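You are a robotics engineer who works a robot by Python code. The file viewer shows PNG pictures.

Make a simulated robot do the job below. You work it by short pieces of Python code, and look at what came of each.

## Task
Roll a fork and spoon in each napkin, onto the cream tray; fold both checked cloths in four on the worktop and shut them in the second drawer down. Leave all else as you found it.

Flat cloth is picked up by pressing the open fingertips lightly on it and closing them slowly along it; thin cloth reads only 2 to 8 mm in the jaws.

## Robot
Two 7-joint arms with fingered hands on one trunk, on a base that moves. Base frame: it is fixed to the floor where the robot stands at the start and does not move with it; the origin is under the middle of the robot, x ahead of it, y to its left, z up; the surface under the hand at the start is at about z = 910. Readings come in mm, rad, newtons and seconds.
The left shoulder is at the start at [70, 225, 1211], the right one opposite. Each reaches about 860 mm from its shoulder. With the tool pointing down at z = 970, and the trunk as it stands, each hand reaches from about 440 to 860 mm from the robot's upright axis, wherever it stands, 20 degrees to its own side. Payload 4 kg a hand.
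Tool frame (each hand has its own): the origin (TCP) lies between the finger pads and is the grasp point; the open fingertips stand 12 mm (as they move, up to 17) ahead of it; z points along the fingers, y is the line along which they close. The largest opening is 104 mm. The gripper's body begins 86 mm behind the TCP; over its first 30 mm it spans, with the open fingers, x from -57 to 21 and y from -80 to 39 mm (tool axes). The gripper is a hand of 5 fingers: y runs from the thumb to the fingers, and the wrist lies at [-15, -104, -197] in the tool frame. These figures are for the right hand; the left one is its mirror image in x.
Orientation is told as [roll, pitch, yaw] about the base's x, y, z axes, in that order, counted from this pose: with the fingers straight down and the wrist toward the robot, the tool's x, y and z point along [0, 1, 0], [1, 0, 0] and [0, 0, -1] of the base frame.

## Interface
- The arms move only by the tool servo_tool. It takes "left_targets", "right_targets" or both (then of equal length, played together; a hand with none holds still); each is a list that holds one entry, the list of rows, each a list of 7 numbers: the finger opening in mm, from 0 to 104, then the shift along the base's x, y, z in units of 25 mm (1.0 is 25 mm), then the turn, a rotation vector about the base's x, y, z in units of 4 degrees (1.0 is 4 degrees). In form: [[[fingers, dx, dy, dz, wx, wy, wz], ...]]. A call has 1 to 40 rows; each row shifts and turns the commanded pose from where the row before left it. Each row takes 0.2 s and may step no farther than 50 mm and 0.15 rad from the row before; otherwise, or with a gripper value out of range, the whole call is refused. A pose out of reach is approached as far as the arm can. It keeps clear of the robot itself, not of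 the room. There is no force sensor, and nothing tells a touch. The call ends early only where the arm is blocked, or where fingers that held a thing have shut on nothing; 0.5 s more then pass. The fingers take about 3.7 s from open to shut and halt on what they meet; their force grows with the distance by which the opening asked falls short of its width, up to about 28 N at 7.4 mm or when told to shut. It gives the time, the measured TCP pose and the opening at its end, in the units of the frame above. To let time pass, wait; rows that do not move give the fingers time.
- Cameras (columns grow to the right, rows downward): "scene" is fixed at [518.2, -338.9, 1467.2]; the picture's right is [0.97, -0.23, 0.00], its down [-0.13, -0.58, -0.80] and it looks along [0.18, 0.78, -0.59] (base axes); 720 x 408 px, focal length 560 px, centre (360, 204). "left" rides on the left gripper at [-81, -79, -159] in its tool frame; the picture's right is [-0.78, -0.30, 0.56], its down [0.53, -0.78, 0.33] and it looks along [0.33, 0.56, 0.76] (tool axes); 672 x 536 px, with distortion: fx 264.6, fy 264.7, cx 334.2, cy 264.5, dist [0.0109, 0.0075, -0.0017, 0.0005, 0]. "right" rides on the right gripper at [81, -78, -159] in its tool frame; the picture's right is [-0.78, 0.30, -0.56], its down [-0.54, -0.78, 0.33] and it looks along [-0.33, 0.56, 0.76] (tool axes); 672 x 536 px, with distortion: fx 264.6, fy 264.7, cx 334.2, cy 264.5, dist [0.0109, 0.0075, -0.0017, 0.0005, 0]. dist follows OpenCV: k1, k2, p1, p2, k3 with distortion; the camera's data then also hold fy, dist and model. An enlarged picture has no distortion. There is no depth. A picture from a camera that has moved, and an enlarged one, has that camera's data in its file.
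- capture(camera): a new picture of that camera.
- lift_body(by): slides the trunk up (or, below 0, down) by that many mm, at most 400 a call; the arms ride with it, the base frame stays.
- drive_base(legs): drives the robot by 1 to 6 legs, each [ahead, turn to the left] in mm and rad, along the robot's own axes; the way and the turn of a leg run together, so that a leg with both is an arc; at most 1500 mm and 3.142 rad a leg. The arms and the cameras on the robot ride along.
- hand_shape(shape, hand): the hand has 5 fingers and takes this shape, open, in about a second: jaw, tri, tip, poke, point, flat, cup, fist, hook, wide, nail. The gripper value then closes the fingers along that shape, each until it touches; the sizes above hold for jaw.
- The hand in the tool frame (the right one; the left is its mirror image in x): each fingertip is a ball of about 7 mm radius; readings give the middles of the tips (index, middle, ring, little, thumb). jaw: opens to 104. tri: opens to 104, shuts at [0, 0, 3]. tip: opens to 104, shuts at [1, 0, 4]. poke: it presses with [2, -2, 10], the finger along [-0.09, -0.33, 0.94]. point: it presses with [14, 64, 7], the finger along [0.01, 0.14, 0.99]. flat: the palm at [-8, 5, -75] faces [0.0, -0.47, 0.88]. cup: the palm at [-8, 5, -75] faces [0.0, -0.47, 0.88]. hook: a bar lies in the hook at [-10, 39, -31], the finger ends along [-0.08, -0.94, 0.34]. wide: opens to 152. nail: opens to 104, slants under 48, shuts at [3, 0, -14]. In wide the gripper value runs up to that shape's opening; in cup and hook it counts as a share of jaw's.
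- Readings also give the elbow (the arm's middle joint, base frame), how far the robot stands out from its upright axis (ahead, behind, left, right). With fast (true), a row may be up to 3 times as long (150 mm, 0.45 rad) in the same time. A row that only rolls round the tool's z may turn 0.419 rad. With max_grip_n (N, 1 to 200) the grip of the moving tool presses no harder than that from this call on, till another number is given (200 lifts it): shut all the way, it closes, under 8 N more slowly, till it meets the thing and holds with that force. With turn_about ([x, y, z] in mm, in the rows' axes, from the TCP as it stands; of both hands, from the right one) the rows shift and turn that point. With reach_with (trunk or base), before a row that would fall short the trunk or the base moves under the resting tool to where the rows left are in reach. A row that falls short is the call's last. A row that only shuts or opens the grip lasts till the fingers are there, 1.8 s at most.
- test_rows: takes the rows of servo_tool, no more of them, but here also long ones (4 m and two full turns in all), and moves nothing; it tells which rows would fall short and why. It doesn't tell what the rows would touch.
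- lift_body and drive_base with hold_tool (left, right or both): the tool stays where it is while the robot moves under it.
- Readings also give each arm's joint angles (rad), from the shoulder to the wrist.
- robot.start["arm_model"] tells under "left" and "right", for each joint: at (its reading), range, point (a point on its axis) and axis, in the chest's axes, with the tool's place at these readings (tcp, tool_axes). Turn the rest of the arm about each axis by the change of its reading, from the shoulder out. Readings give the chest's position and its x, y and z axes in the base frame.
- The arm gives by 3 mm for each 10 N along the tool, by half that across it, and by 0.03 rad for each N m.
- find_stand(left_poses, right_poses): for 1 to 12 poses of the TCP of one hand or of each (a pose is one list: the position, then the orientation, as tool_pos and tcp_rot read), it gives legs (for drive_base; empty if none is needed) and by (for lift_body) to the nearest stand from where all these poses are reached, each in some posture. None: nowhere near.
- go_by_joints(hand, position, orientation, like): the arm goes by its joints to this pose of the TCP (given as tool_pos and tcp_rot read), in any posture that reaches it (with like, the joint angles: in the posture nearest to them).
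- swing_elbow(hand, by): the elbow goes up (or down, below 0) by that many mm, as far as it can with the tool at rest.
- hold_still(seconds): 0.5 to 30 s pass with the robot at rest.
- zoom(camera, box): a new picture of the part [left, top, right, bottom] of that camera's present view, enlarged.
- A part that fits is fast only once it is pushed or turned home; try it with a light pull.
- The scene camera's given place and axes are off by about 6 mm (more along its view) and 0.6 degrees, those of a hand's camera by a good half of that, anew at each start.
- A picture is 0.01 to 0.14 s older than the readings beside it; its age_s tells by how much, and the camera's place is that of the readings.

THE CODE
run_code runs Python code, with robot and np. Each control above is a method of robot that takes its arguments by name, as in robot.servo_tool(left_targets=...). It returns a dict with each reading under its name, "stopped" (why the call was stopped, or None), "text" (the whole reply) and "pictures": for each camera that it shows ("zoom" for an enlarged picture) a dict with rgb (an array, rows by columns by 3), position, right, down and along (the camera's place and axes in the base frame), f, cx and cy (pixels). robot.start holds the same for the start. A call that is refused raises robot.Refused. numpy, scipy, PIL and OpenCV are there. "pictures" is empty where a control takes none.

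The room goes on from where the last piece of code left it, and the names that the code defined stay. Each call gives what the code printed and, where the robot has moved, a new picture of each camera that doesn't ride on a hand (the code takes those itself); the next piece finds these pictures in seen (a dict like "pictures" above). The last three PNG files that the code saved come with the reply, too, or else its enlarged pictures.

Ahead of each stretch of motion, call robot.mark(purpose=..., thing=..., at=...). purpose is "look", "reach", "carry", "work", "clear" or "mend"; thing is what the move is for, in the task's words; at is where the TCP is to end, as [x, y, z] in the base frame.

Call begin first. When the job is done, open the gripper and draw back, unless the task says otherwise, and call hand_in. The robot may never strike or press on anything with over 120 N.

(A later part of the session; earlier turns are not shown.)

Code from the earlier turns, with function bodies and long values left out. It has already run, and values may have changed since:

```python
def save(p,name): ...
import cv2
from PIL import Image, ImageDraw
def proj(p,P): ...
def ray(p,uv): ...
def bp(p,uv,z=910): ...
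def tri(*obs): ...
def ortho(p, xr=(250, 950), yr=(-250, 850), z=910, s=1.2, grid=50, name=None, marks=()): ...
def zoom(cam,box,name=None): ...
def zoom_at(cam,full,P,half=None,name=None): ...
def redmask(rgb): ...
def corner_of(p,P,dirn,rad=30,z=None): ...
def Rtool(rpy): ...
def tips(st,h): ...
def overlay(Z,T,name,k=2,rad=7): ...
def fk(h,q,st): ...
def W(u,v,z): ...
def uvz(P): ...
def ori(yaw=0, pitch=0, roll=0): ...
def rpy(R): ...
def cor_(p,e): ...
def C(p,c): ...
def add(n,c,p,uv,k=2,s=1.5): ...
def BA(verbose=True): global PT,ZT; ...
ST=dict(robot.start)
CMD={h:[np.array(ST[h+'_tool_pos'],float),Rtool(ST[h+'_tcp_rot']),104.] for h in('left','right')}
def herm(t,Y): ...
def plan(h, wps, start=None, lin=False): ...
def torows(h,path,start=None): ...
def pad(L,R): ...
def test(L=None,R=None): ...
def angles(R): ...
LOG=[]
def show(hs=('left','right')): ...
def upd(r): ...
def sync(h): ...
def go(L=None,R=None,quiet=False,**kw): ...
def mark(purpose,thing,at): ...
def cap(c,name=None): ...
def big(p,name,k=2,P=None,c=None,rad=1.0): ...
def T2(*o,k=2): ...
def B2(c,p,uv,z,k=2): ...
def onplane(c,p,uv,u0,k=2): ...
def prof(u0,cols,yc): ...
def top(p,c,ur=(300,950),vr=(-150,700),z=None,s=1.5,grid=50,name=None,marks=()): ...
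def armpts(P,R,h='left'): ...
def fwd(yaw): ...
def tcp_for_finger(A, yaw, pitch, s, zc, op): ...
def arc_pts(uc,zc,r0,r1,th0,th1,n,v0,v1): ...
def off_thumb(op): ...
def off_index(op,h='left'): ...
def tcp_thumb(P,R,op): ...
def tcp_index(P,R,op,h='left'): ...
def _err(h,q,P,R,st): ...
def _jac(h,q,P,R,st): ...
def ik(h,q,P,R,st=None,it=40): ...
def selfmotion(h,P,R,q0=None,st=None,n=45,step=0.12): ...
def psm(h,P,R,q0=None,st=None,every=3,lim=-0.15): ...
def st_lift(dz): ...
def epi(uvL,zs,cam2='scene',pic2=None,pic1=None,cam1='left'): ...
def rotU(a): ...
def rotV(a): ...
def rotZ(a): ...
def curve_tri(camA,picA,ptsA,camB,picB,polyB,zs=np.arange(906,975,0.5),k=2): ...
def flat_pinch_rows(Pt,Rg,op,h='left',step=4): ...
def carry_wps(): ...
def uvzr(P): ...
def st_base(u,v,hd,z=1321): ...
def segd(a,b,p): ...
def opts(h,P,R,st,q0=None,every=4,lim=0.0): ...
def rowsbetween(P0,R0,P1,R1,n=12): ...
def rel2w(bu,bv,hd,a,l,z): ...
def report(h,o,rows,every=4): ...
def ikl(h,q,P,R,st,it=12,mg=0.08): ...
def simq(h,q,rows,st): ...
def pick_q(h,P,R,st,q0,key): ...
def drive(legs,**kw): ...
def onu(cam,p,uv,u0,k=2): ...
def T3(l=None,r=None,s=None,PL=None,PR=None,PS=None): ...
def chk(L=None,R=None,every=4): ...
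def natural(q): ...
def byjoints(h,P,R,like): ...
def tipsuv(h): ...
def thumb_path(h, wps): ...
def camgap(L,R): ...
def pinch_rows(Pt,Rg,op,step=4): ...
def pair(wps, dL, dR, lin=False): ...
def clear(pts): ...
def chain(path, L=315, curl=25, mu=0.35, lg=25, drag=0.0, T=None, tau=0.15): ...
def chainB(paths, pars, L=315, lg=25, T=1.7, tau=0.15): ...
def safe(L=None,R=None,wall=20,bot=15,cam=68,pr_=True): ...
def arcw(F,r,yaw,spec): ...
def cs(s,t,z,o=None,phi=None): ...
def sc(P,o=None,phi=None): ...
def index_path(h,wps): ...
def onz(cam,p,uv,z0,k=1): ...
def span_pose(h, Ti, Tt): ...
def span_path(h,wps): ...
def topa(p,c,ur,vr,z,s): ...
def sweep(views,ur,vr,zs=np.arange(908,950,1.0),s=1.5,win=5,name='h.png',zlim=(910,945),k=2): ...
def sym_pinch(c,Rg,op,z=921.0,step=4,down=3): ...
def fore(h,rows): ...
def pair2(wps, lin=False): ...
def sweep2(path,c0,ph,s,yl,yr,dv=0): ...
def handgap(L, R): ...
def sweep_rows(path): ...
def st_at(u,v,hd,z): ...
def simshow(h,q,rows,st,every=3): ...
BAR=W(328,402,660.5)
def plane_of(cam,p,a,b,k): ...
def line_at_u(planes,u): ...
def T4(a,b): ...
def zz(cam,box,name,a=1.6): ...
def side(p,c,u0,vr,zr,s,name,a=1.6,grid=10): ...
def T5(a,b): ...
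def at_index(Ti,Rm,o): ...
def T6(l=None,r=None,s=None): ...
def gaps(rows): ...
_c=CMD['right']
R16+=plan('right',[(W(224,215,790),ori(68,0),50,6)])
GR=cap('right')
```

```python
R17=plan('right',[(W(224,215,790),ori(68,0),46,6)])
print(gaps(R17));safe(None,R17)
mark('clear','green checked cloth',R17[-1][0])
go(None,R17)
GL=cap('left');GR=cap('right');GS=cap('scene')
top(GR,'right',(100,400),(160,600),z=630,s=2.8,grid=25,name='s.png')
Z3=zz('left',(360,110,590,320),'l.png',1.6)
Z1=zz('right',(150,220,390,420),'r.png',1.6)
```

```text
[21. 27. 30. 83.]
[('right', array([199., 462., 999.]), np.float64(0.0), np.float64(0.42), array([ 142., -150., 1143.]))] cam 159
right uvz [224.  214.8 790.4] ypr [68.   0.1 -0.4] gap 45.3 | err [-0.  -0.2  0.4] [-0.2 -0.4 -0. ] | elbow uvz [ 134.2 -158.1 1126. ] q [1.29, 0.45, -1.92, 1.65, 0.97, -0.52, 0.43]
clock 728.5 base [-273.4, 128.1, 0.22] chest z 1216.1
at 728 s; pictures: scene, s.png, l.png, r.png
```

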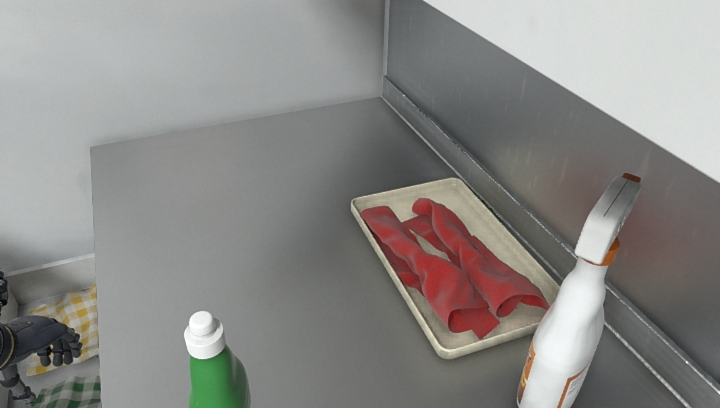

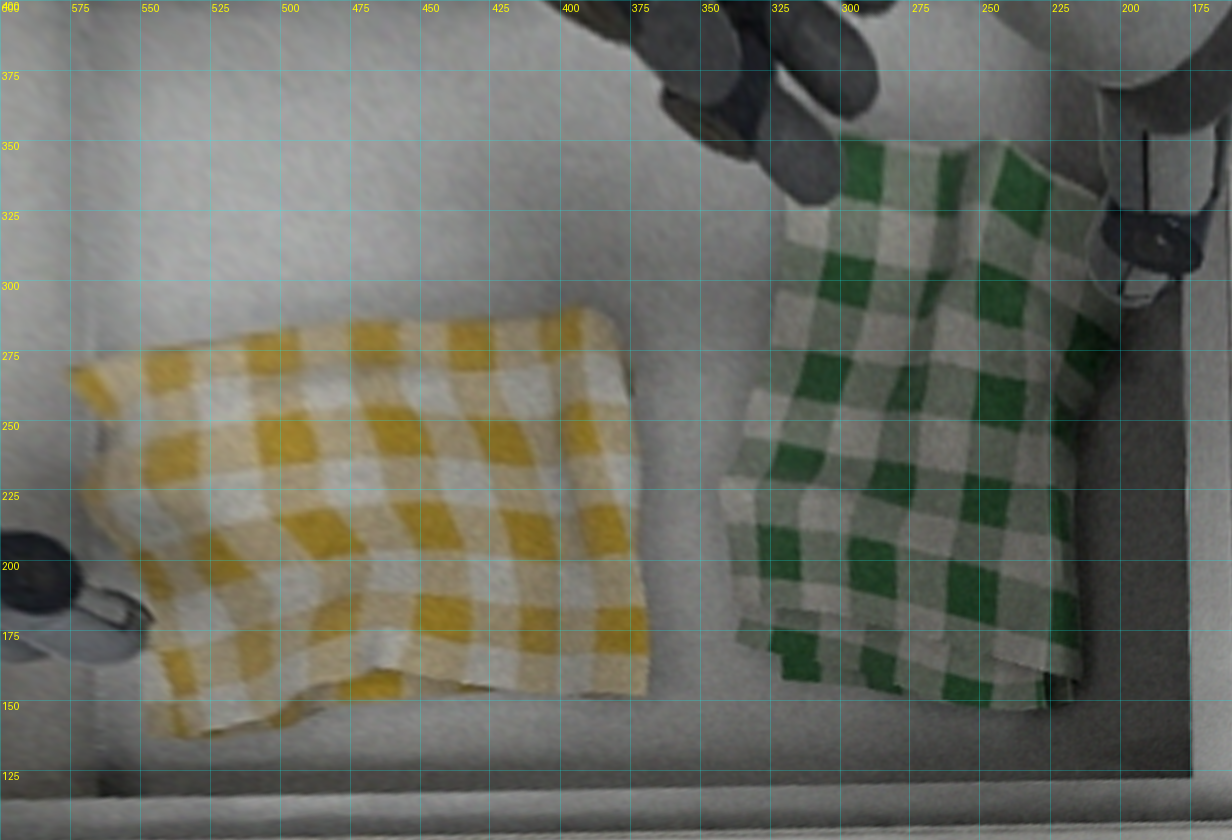

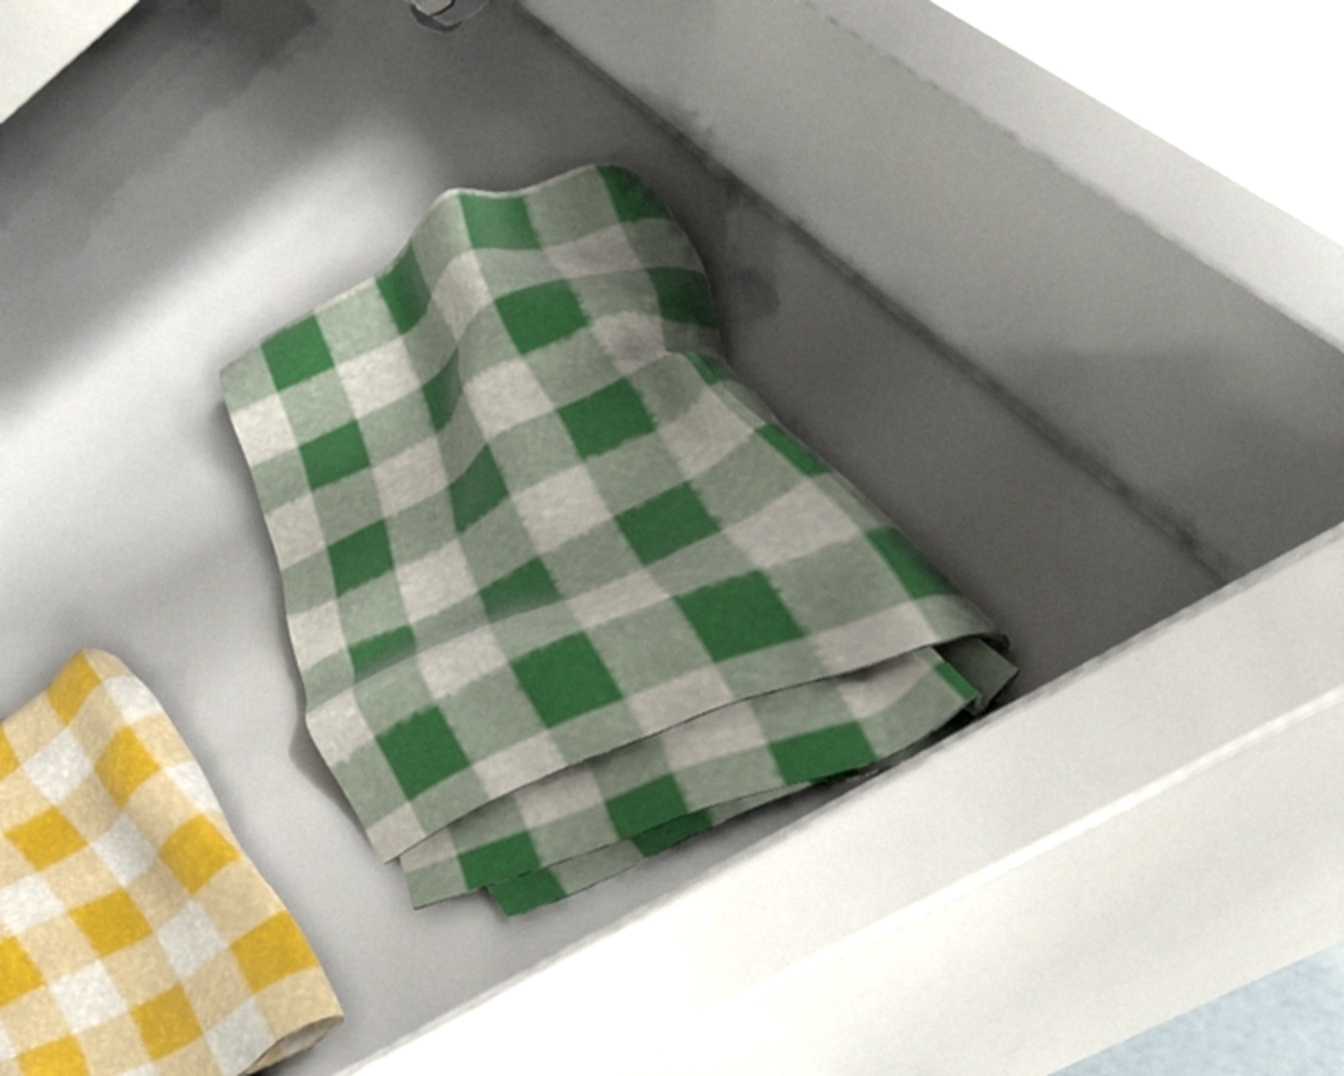

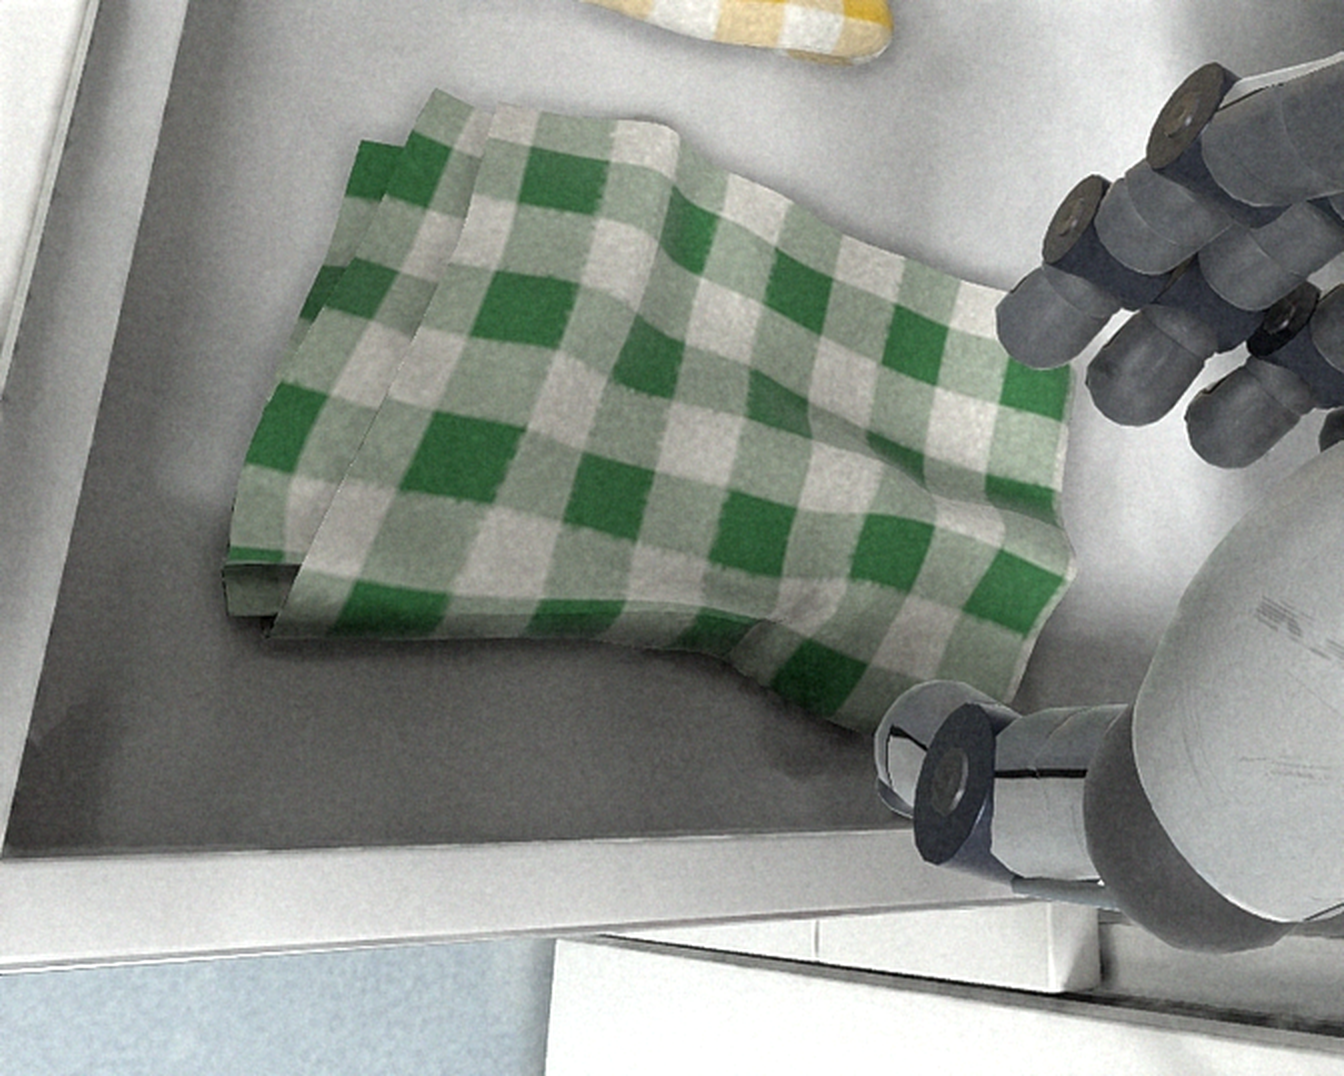

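```python
for n,a,b in [('L1 c',(385,862),(498,105)),('L2 c',(415,908),(437,88)),('L3 c',(508,917),(360,140)),('r6 a',(740,615),(462,455)),('r8 a',(910,560),(390,612)),('r6 b',(667,520),(608,492)),('r6 c',(605,417),(752,532)),('r6 d',(540,315),(893,547)),('r6 e',(497,220),(1015,590)),('crest e',(455,190),(1075,562)),('r2 e',(297,350),(1035,388)),('fold b',(790,445),(578,612)),('fold c',(698,362),(735,620)),('r8 d',(680,292),(822,675))]:
    print(n,T6(l=a,r=b))
big(GL,'l.png',2);big(GR,'r.png',2)
for s in LOG:
    if 641<s['clock']<655: print(s['clock'],np.round(uvz(np.array(s['left_tool_pos'])),1),angles(Rtool(s['left_tcp_rot'])),s['left_finger_gap'],np.round(s['left_joint angles'],2).tolist(),s['left_fingertips'])
print(BAR)
```

```text
L1 c (array([186.4, 340.7, 623.8]), array([0.2, 0.2]))
L2 c (array([171.5, 339.9, 625.6]), array([0.2, 0.2]))
L3 c (array([157.5, 322.3, 626.6]), array([0.3, 0.3]))
r6 a (array([183.8, 249. , 647. ]), array([0.2, 0.2]))
r8 a (array([175.9, 218.1, 644.1]), array([0.7, 0.7]))
r6 b (array([216.6, 246.4, 641.4]), array([0., 0.]))
r6 c (array([251.6, 241.4, 640.1]), array([0.1, 0.1]))
r6 d (array([282.8, 239.1, 649.5]), array([0.5, 0.5]))
r6 e (array([316.6, 231.6, 651.2]), array([0.2, 0.2]))
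crest e (array([325.6, 236.9, 661.9]), array([1.6, 1.6]))
r2 e (array([332.8, 289. , 639.2]), array([0.5, 0.5]))
fold b (array([211. , 219.9, 648.9]), array([0.7, 0.7]))
fold c (array([246.1, 220.5, 645.7]), array([0.1, 0.1]))
r8 d (array([271.1, 210.8, 639.5]), array([0.1, 0.1]))
641.9 [304.  401.9 697.4] [  0.1 -35.    0.2] 30.6 [0.0, 0.1, -0.15, 1.36, -0.22, -0.1, 0.34] [[-5.6, 21.9, 4.8], [10.4, 22.6, 4.0], [28.0, 23.9, 1.3], [42.4, 26.6, -12.4], [-0.2, -24.0, 2.8]]
645.0 [332.6 402.7 653. ] [ -0.7 -34.9   1. ] 0.0 [0.14, 0.04, -0.1, 1.04, -0.26, 0.08, 0.29] [[-6.1, 5.1, 4.5], [9.0, 3.2, 2.4], [28.5, 6.5, -0.7], [42.8, 8.1, -13.3], [-1.2, -7.2, 2.0]]
646.5 [297.8 401.9 652.9] [ -0.8 -35.    1.1] 0.0 [0.03, 0.06, -0.1, 1.17, -0.25, 0.06, 0.29] [[-6.1, 5.1, 4.5], [11.4, 2.6, 3.1], [26.9, 6.8, -0.2], [42.4, 8.8, -11.5], [-1.2, -7.2, 2.0]]
649.6 [ 53.  398.6 652. ] [ -0.6 -34.9   0.6] 0.0 [-0.64, 0.07, -0.01, 1.64, -0.23, 0.27, 0.25] [[-6.1, 5.1, 4.5], [11.4, 2.6, 3.1], [26.9, 6.8, -0.2], [42.9, 8.4, -12.0], [-1.2, -7.2, 2.0]]
654.3 [200.  403.8 848.9] [ 0.1 -9.7  0. ] 49.0 [-0.03, 0.35, -0.21, 2.17, 0.14, -1.25, 0.29] [[-4.9, 32.4, 4.0], [10.9, 31.2, 3.9], [27.5, 31.8, -0.3], [41.9, 33.3, -11.8], [-0.2, -33.5, 2.9]]
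[275.  439.9 660.5]
at 728 s; pictures: l.png, r.png
```

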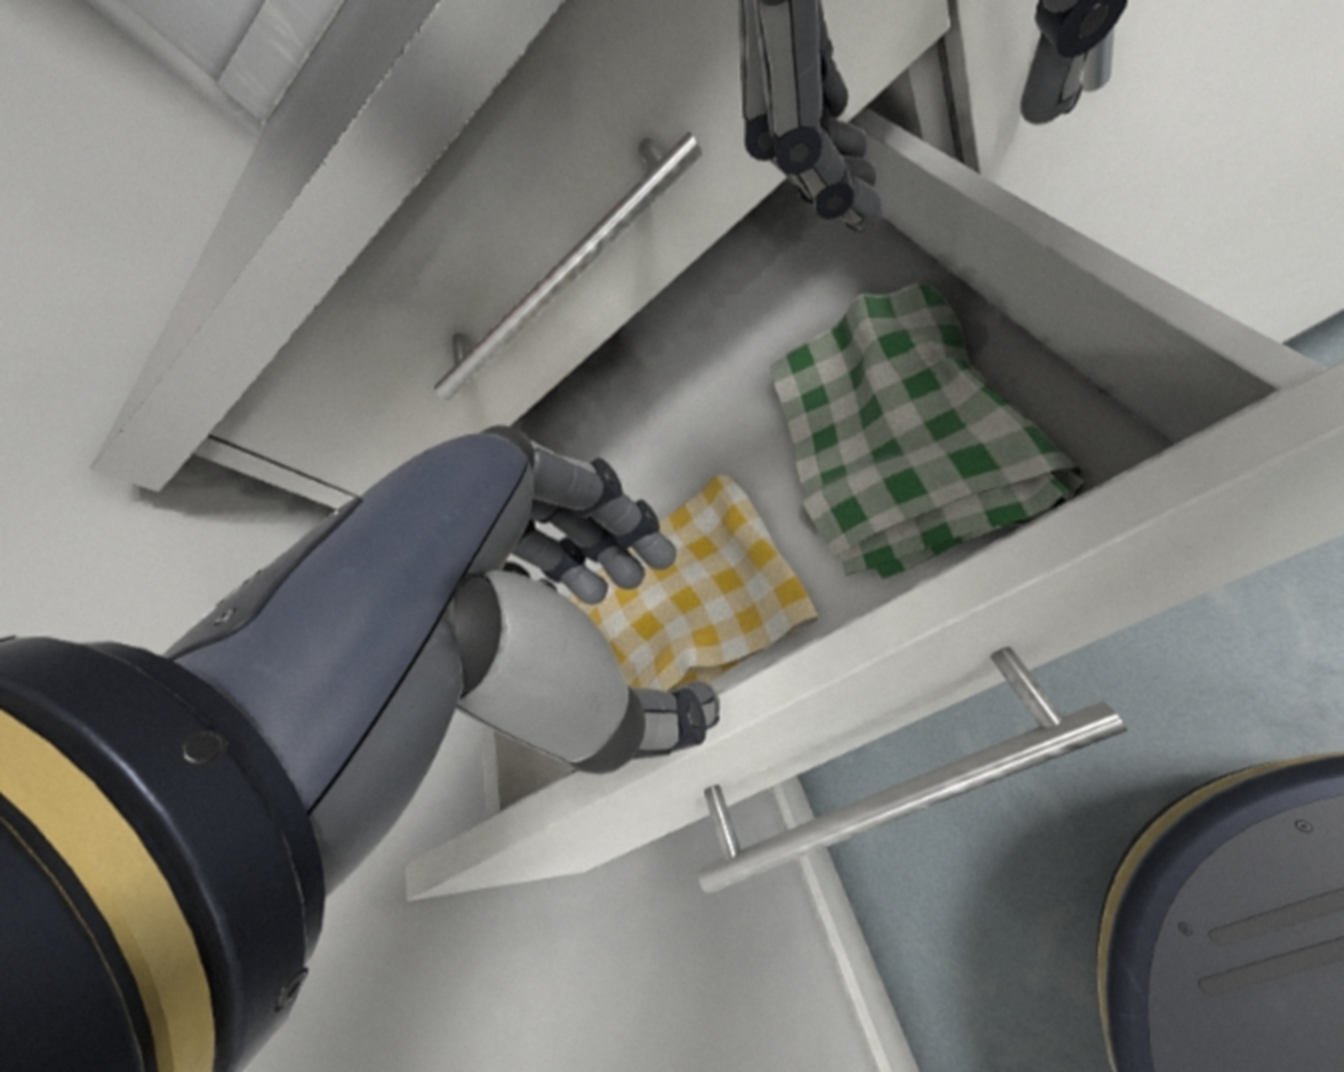

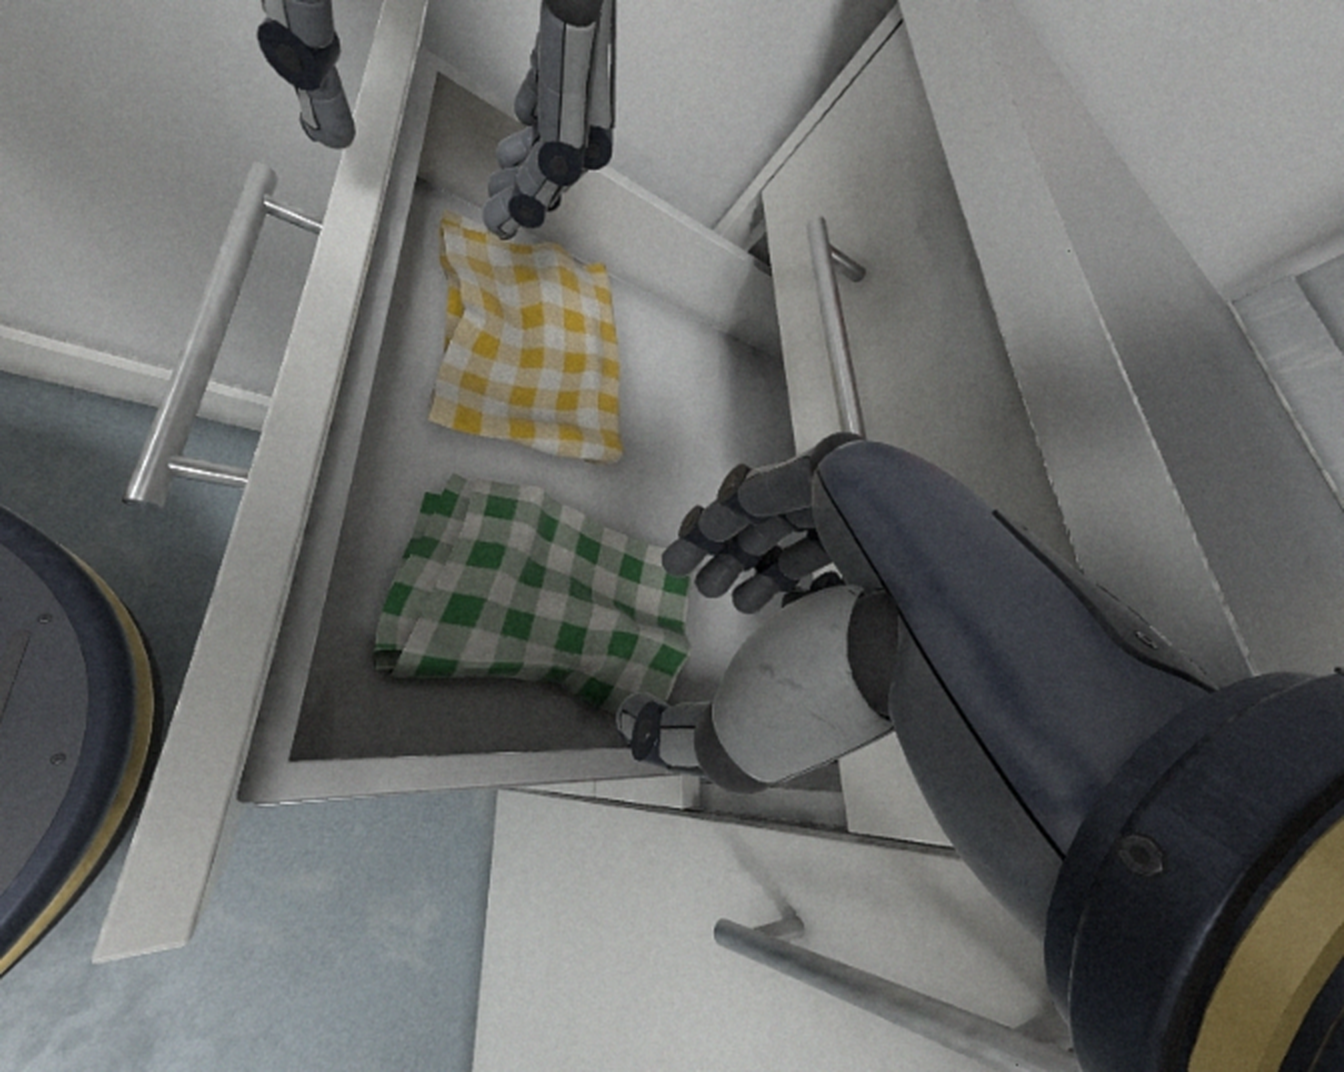

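```python
Z1=zz('right',(205,95,285,175),'r.png',1.5)
Z3=zz('left',(300,280,420,370),'l.png',1.2)
ZS=zoom('scene',(15,280,105,345));Image.fromarray(cv2.convertScaleAbs(ZS['rgb'],alpha=1.3)).resize((1440,816),Image.LANCZOS).save('s.png')
```

```text
at 728 s; pictures: r.png, l.png, s.png
```

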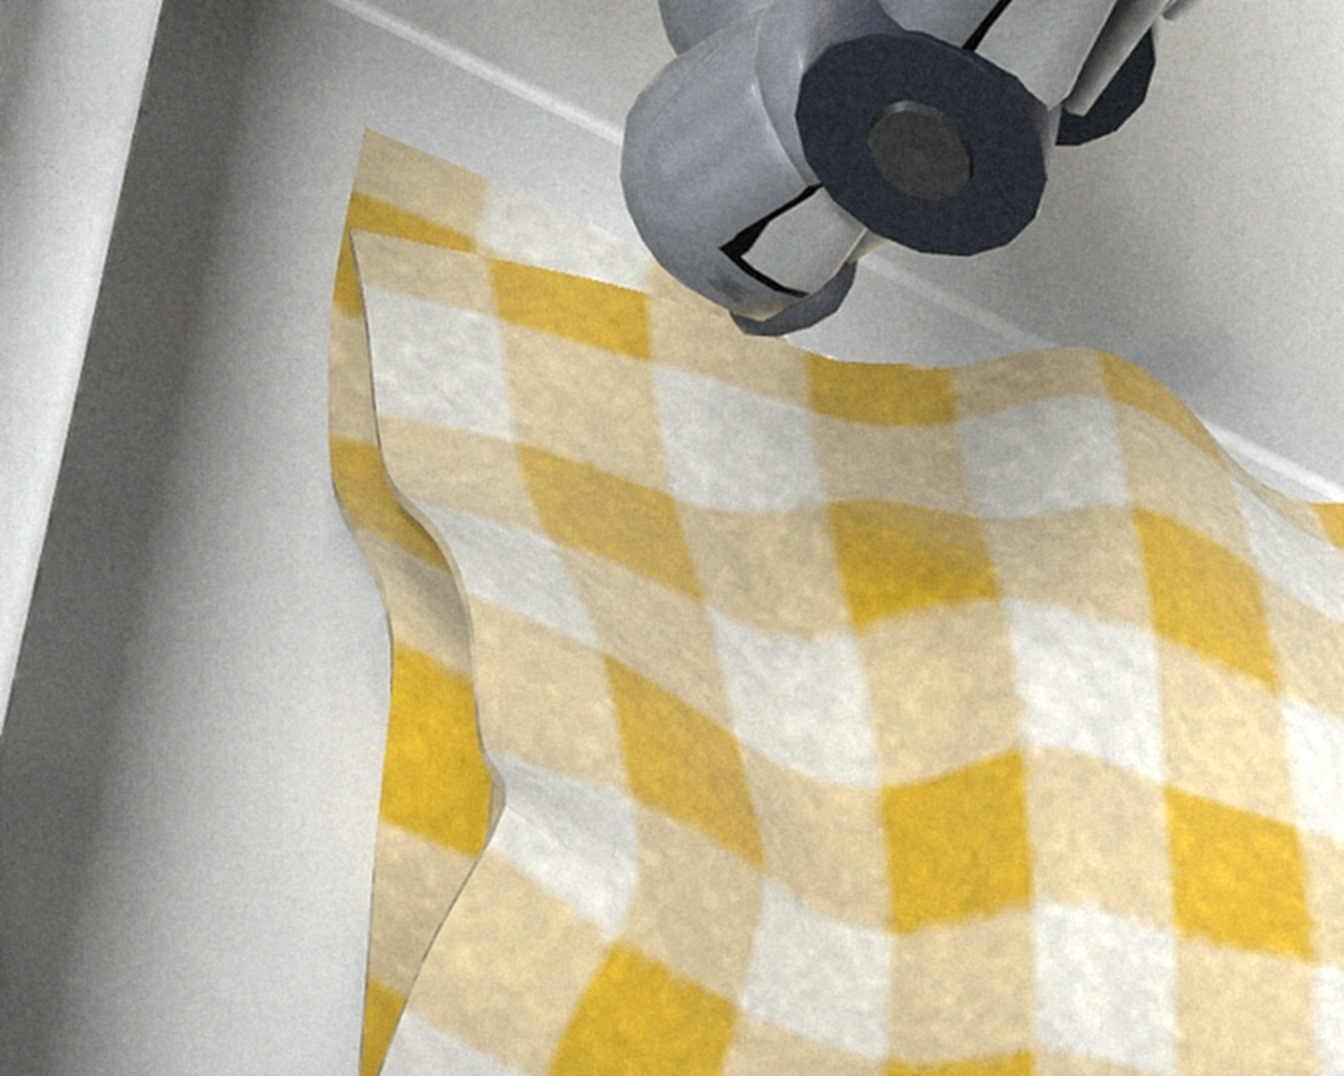

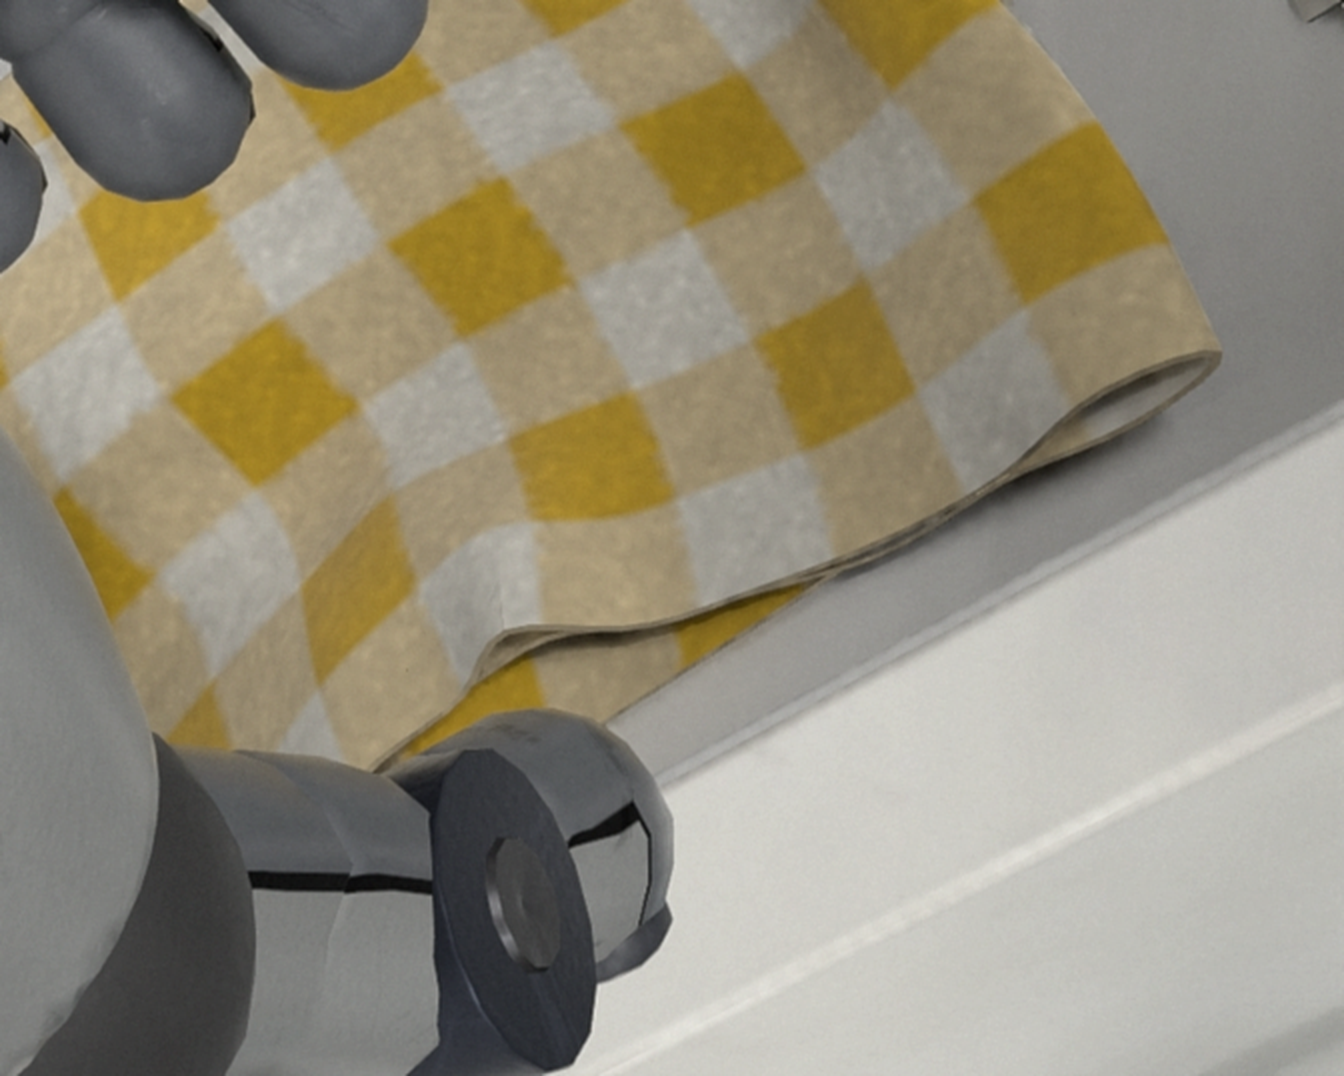

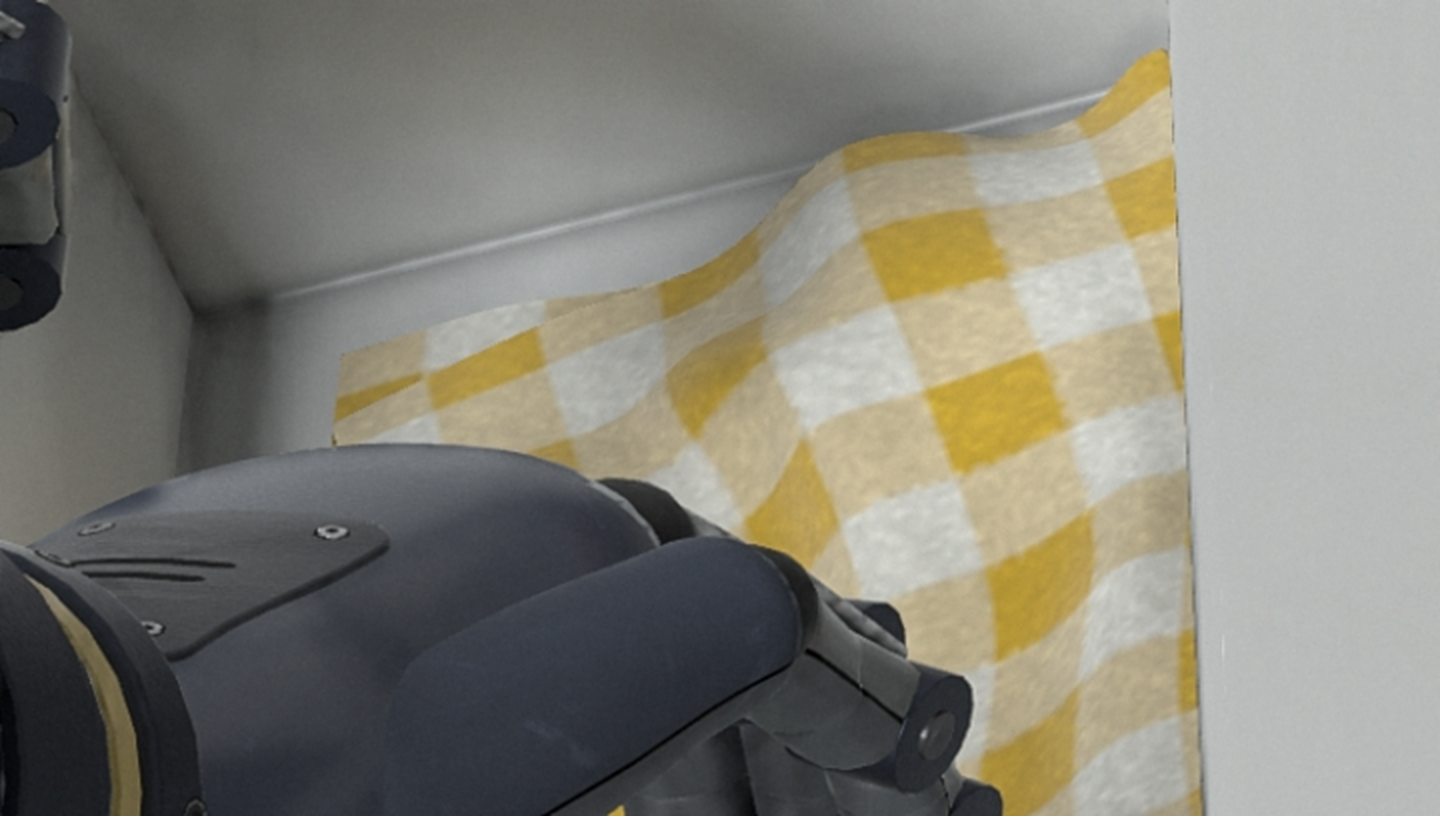

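```python
print(T3(l=(1118,717),r=(145,498)),T3(l=(705,882),r=(262,172)),T3(l=(1050,724),r=(172,463)),T3(l=(733,857),r=(267,205)))
RH=ori(0,-35);bar=W(51,399,659.5);zt=RH[:,2]
L9=plan('left',[(W(82,390,778),ori(0,-20),40,3),(W(40,396,758),ori(0,-32),34,3),(bar-36*zt,RH,30,4),(bar+6*zt,RH,30,4)])
R18=plan('right',[(W(205,150,860),ori(55,0),70,5),(W(170,80,910),ori(40,0),104,8)])
chk(L9,R18,2);safe(L9,R18);print(handgap(L9,R18),gaps(R18))
for P,Rm,o in L9: print(np.round(uvz(P)),np.round(uvz(P+Rm@off_index(o))),np.round(uvz(P+Rm@np.array([0,42+o*0.25,-35]))),np.round(uvz(P+Rm@off_thumb(o))))
t=robot.test_rows(left_targets=[torows('left',pad(L9,R18)[0])],right_targets=[torows('right',pad(L9,R18)[1])]);print(t['text'][:100])
```

```text
(array([ 51. , 274. , 663.6]), array([1.1, 1.1])) (array([ 46.5, 473.2, 659.2]), array([0.5, 0.5])) (array([ 55.4, 293.9, 660.3]), array([0.8, 0.8])) (array([ 52.4, 454.7, 657. ]), array([0.4, 0.4]))
left
  tcp [ 97. 388. 781.] elb [-338.  521.  941.] wr [-51. 403. 949.] q [-0.5  0.5 -0.3  2.3 -0.1 -0.9  0.5] m 0.26 j4 e 0.000 gaps [617.  69. 999.]
  tcp [ 66. 392. 773.] elb [-407.  483.  968.] wr [-111.  407.  908.] q [-0.7  0.4 -0.2  2.2 -0.4 -0.4  0.6] m 0.30 j4 e 0.000 gaps [666. 107. 999.]
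  tcp [ 40. 396. 758.] elb [-442.  424.  983.] wr [-153.  411.  870.] q [-0.8  0.2 -0.1  2.1 -0.6 -0.1  0.7] m 0.32 j1 e 0.000 gaps [703. 166. 999.]
  tcp [ 33. 398. 725.] elb [-437.  389.  976.] wr [-164.  413.  829.] q [-0.8  0.1  0.   2.  -0.6  0.1  0.7] m 0.34 j1 e 0.000 gaps [717. 193. 999.]
  tcp [ 30. 399. 689.] elb [-422.  369.  963.] wr [-168.  414.  791.] q [-0.8 -0.   0.1  1.8 -0.6  0.3  0.6] m 0.39 j1 e 0.000 gaps [728. 192. 999.]
  tcp [ 42. 399. 666.] elb [-404.  365.  949.] wr [-156.  414.  768.] q [-0.7 -0.   0.1  1.7 -0.6  0.3  0.6] m 0.38 j2 e 0.000 gaps [724. 192. 999.]
  tcp [ 54. 399. 655.] elb [-390.  364.  940.] wr [-144.  414.  756.] q [-0.6 -0.   0.1  1.6 -0.6  0.3  0.6] m 0.37 j2 e 0.000 gaps [717. 192. 999.]
right
  tcp [219. 197. 810.] elb [ 128. -182. 1132.] wr [ 188.   97. 1008.] q [ 1.3  0.5 -1.9  1.8  0.9 -0.6  0.5] m 0.68 j3 e 0.000 gaps [217. 509. 999.]
  tcp [209. 164. 847.] elb [ 112. -222. 1145.] wr [ 166.   67. 1044.] q [ 1.3  0.7 -1.8  1.9  0.8 -0.7  0.7] m 0.58 j4 e 0.000 gaps [231. 539. 999.]
  tcp [201. 139. 869.] elb [  97. -247. 1153.] wr [ 149.   47. 1066.] q [ 1.3  0.8 -1.8  2.1  0.8 -0.8  0.8] m 0.46 j4 e 0.000 gaps [245. 559. 999.]
  tcp [189. 115. 886.] elb [  81. -269. 1159.] wr [ 130.   28. 1084.] q [ 1.3  0.8 -1.8  2.2  0.7 -0.9  0.9] m 0.35 j4 e 0.000 gaps [261. 578. 999.]
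  tcp [178.  95. 900.] elb [  66. -288. 1164.] wr [ 112.   12. 1098.] q [ 1.3  0.9 -1.8  2.3  0.7 -0.9  0.9] m 0.26 j4 e 0.000 gaps [276. 594. 999.]
  tcp [171.  82. 909.] elb [  56. -298. 1168.] wr [ 101.    3. 1106.] q [ 1.4  1.  -1.8  2.3  0.7 -1.   1. ] m 0.21 j4 e 0.000 gaps [287. 603. 999.]
  tcp [170.  80. 910.] elb [  54. -300. 1168.] wr [ 100.    1. 1107.] q [ 1.4  1.  -1.8  2.3  0.7 -1.   1. ] m 0.20 j4 e 0.000 gaps [288. 605. 999.]
[('left', array([590.,  64., 999.]), np.float64(0.0), np.float64(0.26), array([-390.,  364.,  940.])), ('right', array([213., 498., 999.]), np.float64(0.0), np.float64(0.2), array([  54., -300., 1168.]))] cam 171
110 [ 47.  39. 121. 136.]
[112. 386. 784.] [141. 380. 783.] [160. 386. 825.] [ 82. 386. 778.]
[ 97. 388. 781.] [125. 382. 784.] [140. 388. 828.] [ 70. 388. 772.]
[ 82. 390. 778.] [109. 384. 783.] [119. 390. 829.] [ 57. 390. 766.]
[ 66. 392. 773.] [ 92. 386. 781.] [ 98. 392. 827.] [ 43. 392. 759.]
[ 50. 394. 767.] [ 74. 388. 775.] [ 77. 394. 822.] [ 29. 394. 751.]
[ 40. 396. 758.] [ 63. 390. 767.] [ 64. 396. 814.] [ 20. 396. 742.]
[ 36. 397. 744.] [ 58. 391. 753.] [ 59. 397. 801.] [ 17. 397. 728.]
[ 33. 398. 725.] [ 54. 392. 734.] [ 55. 398. 781.] [ 15. 398. 709.]
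[ 31. 398. 704.] [ 52. 392. 714.] [ 52. 398. 761.] [ 14. 398. 689.]
[ 30. 399. 689.] [ 51. 393. 698.] [ 51. 399. 746.] [ 13. 399. 673.]
[ 34. 399. 677.] [ 55. 393. 686.] [ 55. 399. 734.] [ 17. 399. 662.]
[ 42. 399. 666.] [ 63. 393. 675.] [ 63. 399. 723.] [ 25. 399. 650.]
[ 51. 399. 658.] [ 71. 393. 667.] [ 71. 399. 715.] [ 34. 399. 642.]
[ 54. 399. 655.] [ 75. 393. 664.] [ 75. 399. 712.] [ 37. 399. 639.]
every row is in reach
left fingertips at the last pose, as now bent (base frame): [[31.0, 400.0, 667
at 728 s; pictures: scene
```

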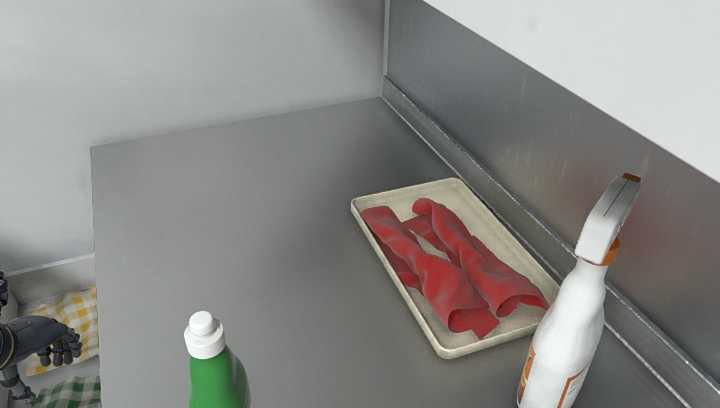

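```python
bar=W(49.5,399,660)
L9=plan('left',[(W(82,390,778),ori(0,-20),40,3),(W(40,396,758),ori(0,-32),34,3),(bar-36*zt,RH,30,4),(bar+6*zt,RH,30,4)])
R18=plan('right',[(W(208,150,845),ori(55,0),70,5),(W(182,70,885),ori(40,0),104,9)])
safe(L9,R18)
mark('reach','second drawer handle',bar+6*zt)
go(L9,R18)
GL=cap('left');GR=cap('right');big(GL,'l.png',2);big(GR,'r.png',2)
```

```text
[('left', array([590.,  64., 999.]), np.float64(0.0), np.float64(0.26), array([-391.,  364.,  941.])), ('right', array([212., 498., 999.]), np.float64(0.0), np.float64(0.27), array([  48., -303., 1158.]))] cam 171
left uvz [ 52.2 399.2 654.6] ypr [  0.2 -34.9  -0.3] gap 29.2 | err [-0.7  0.2 -0.5] [-0.2  0.1  0. ] | elbow uvz [-392.7  370.1  940. ] q [-0.65, -0.01, 0.07, 1.65, -0.56, 0.3, 0.53]
right uvz [182.3  70.  884.8] ypr [39.8 -0.1 -0.1] gap 98.9 | err [ 0.3  0.  -0.2] [ 0.  -0.2 -0.2] | elbow uvz [  47.4 -303.3 1156. ] q [1.29, 0.98, -1.75, 2.25, 0.65, -0.91, 0.96]
clock 731.6 base [-273.4, 128.1, 0.22] chest z 1215.0
at 732 s; pictures: scene, l.png, r.png
```

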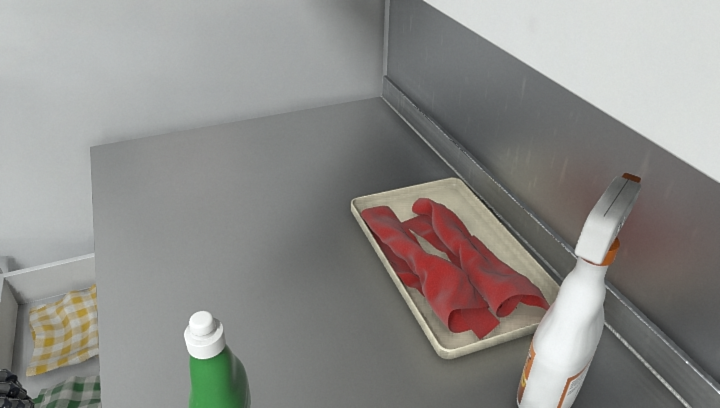

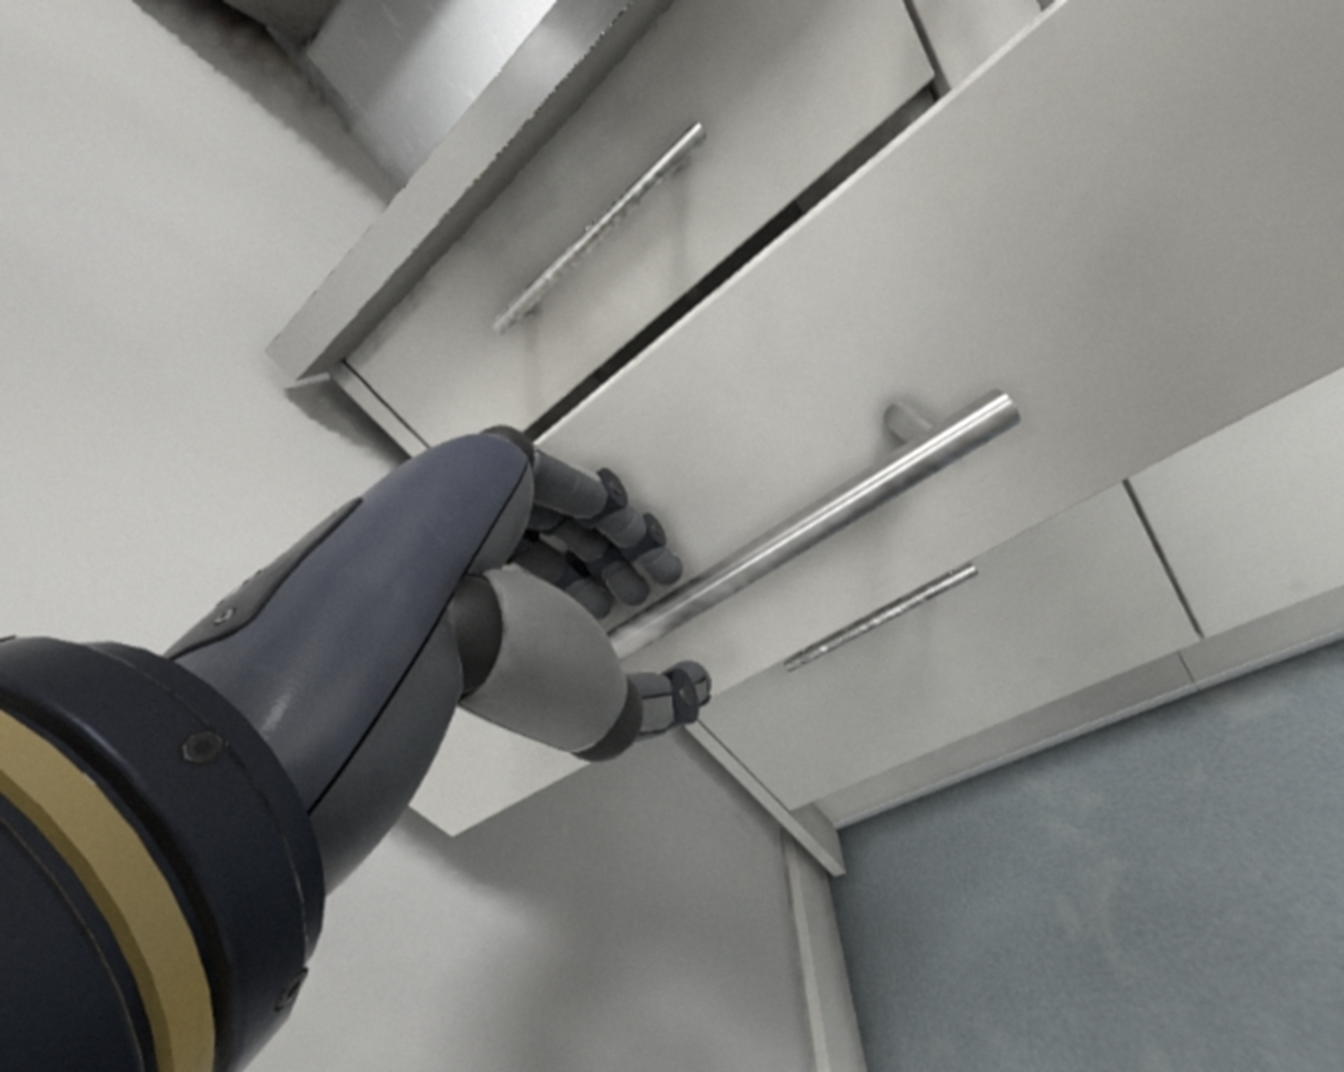

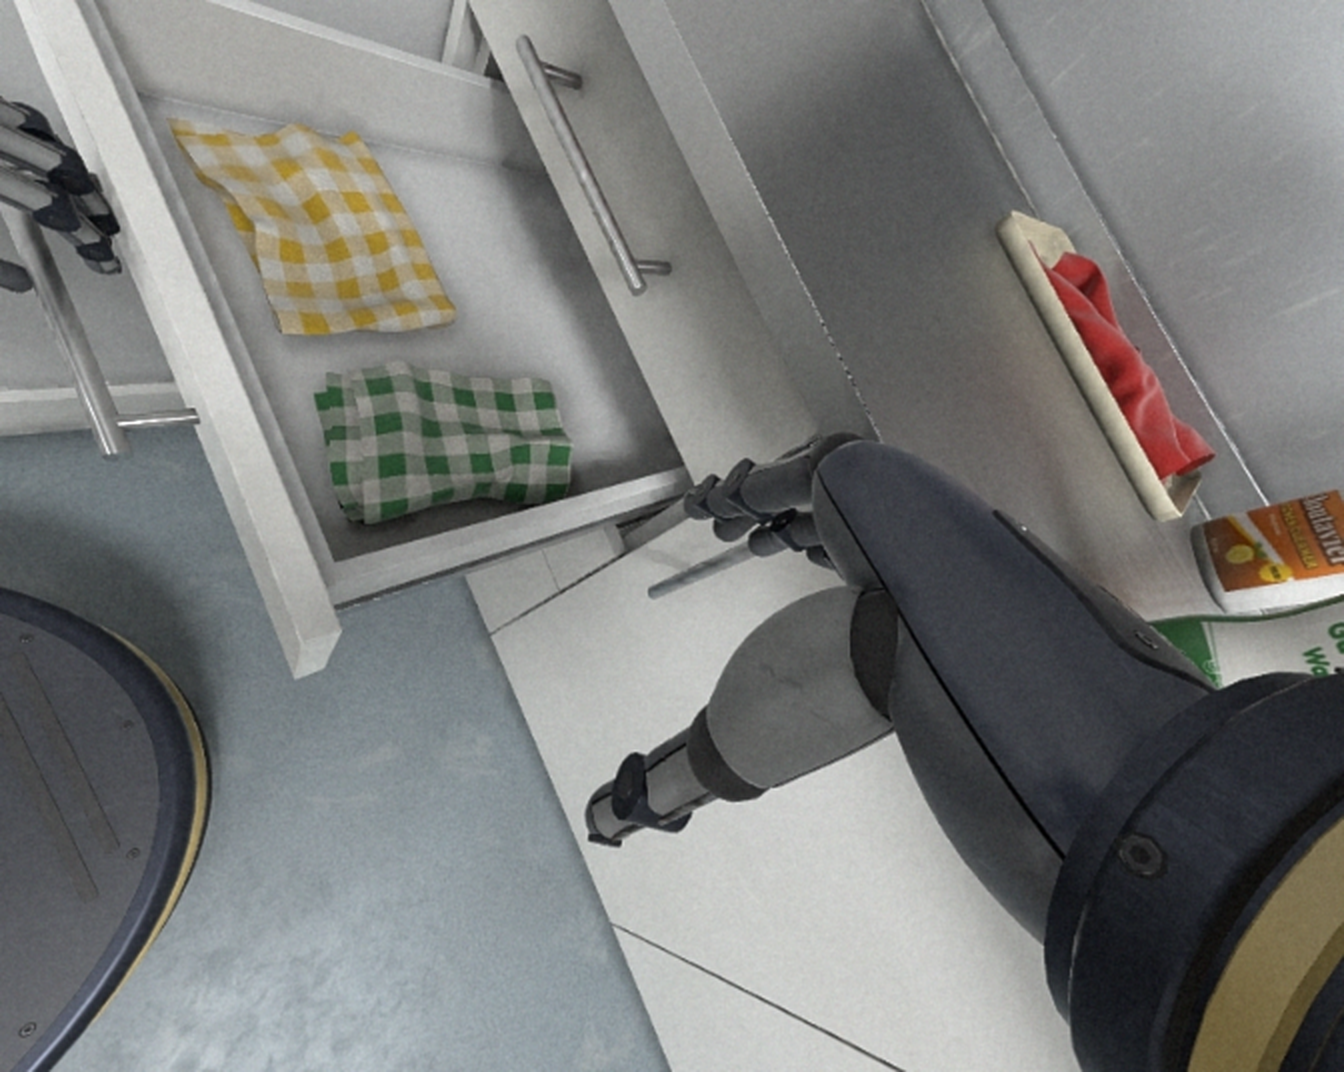

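```python
P=W(53.5,399,654)
L10=[(P,RH,o) for o in (24,18,12,6,0,0)]
mark('reach','second drawer handle',P)
go(L10,None)
L11=plan('left',[(W(332.5,402.6,654),RH,0,18)])
safe(L11,None);chk(L11,None,6);print(handgap(L11,[CMD['right']]))
mark('work','second drawer',L11[-1][0])
go(L11,None);print(ST['left_fingertips'])
GL=cap('left');GR=cap('right');big(GL,'l.png',2);big(GR,'r.png',2)
```

```text
left uvz [ 52.  398.9 651.6] ypr [  0.1 -34.7  -0.2] gap 9.2 | err [-1.5 -0.1 -2.4] [-0.2  0.3 -0. ] | elbow uvz [-391.7  370.   939. ] q [-0.65, -0.01, 0.07, 1.64, -0.56, 0.3, 0.52]
clock 734.0 base [-273.4, 128.1, 0.22] chest z 1215.0
[('left', array([542., 185., 999.]), np.float64(0.0), np.float64(0.39), array([-145.,  402.,  891.]))] cam 387
left
  tcp [126. 400. 654.] elb [-340.  387.  911.] wr [-73. 415. 756.] q [-0.5  0.   0.   1.6 -0.6  0.2  0.6] m 0.43 j2 e 0.000 gaps [667. 191. 999.]
  tcp [260. 402. 654.] elb [-221.  405.  885.] wr [ 61. 417. 756.] q [-0.1  0.1 -0.1  1.3 -0.6  0.1  0.6] m 0.46 j2 e 0.000 gaps [581. 185. 999.]
  tcp [332. 403. 654.] elb [-145.  402.  891.] wr [134. 418. 756.] q [ 0.1  0.  -0.1  1.  -0.6  0.1  0.6] m 0.43 j2 e 0.000 gaps [542. 188. 999.]
230
left uvz [331.9 403.4 650.5] ypr [ -0.1 -34.7  -0.2] gap 3.9 | err [-0.6  0.8 -3.5] [-0.2  0.3 -0.2] | elbow uvz [-144.3  405.3  891. ] q [0.14, 0.03, -0.07, 1.03, -0.51, 0.09, 0.55]
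clock 738.0 base [-273.3, 128.1, 0.22] chest z 1214.9
[[-5.7, 6.1, 3.2], [10.8, 6.3, 2.7], [28.3, 5.8, 0.1], [42.8, 10.7, -12.6], [0.1, -5.0, 2.0]]
at 738 s; pictures: scene, l.png, r.png
```

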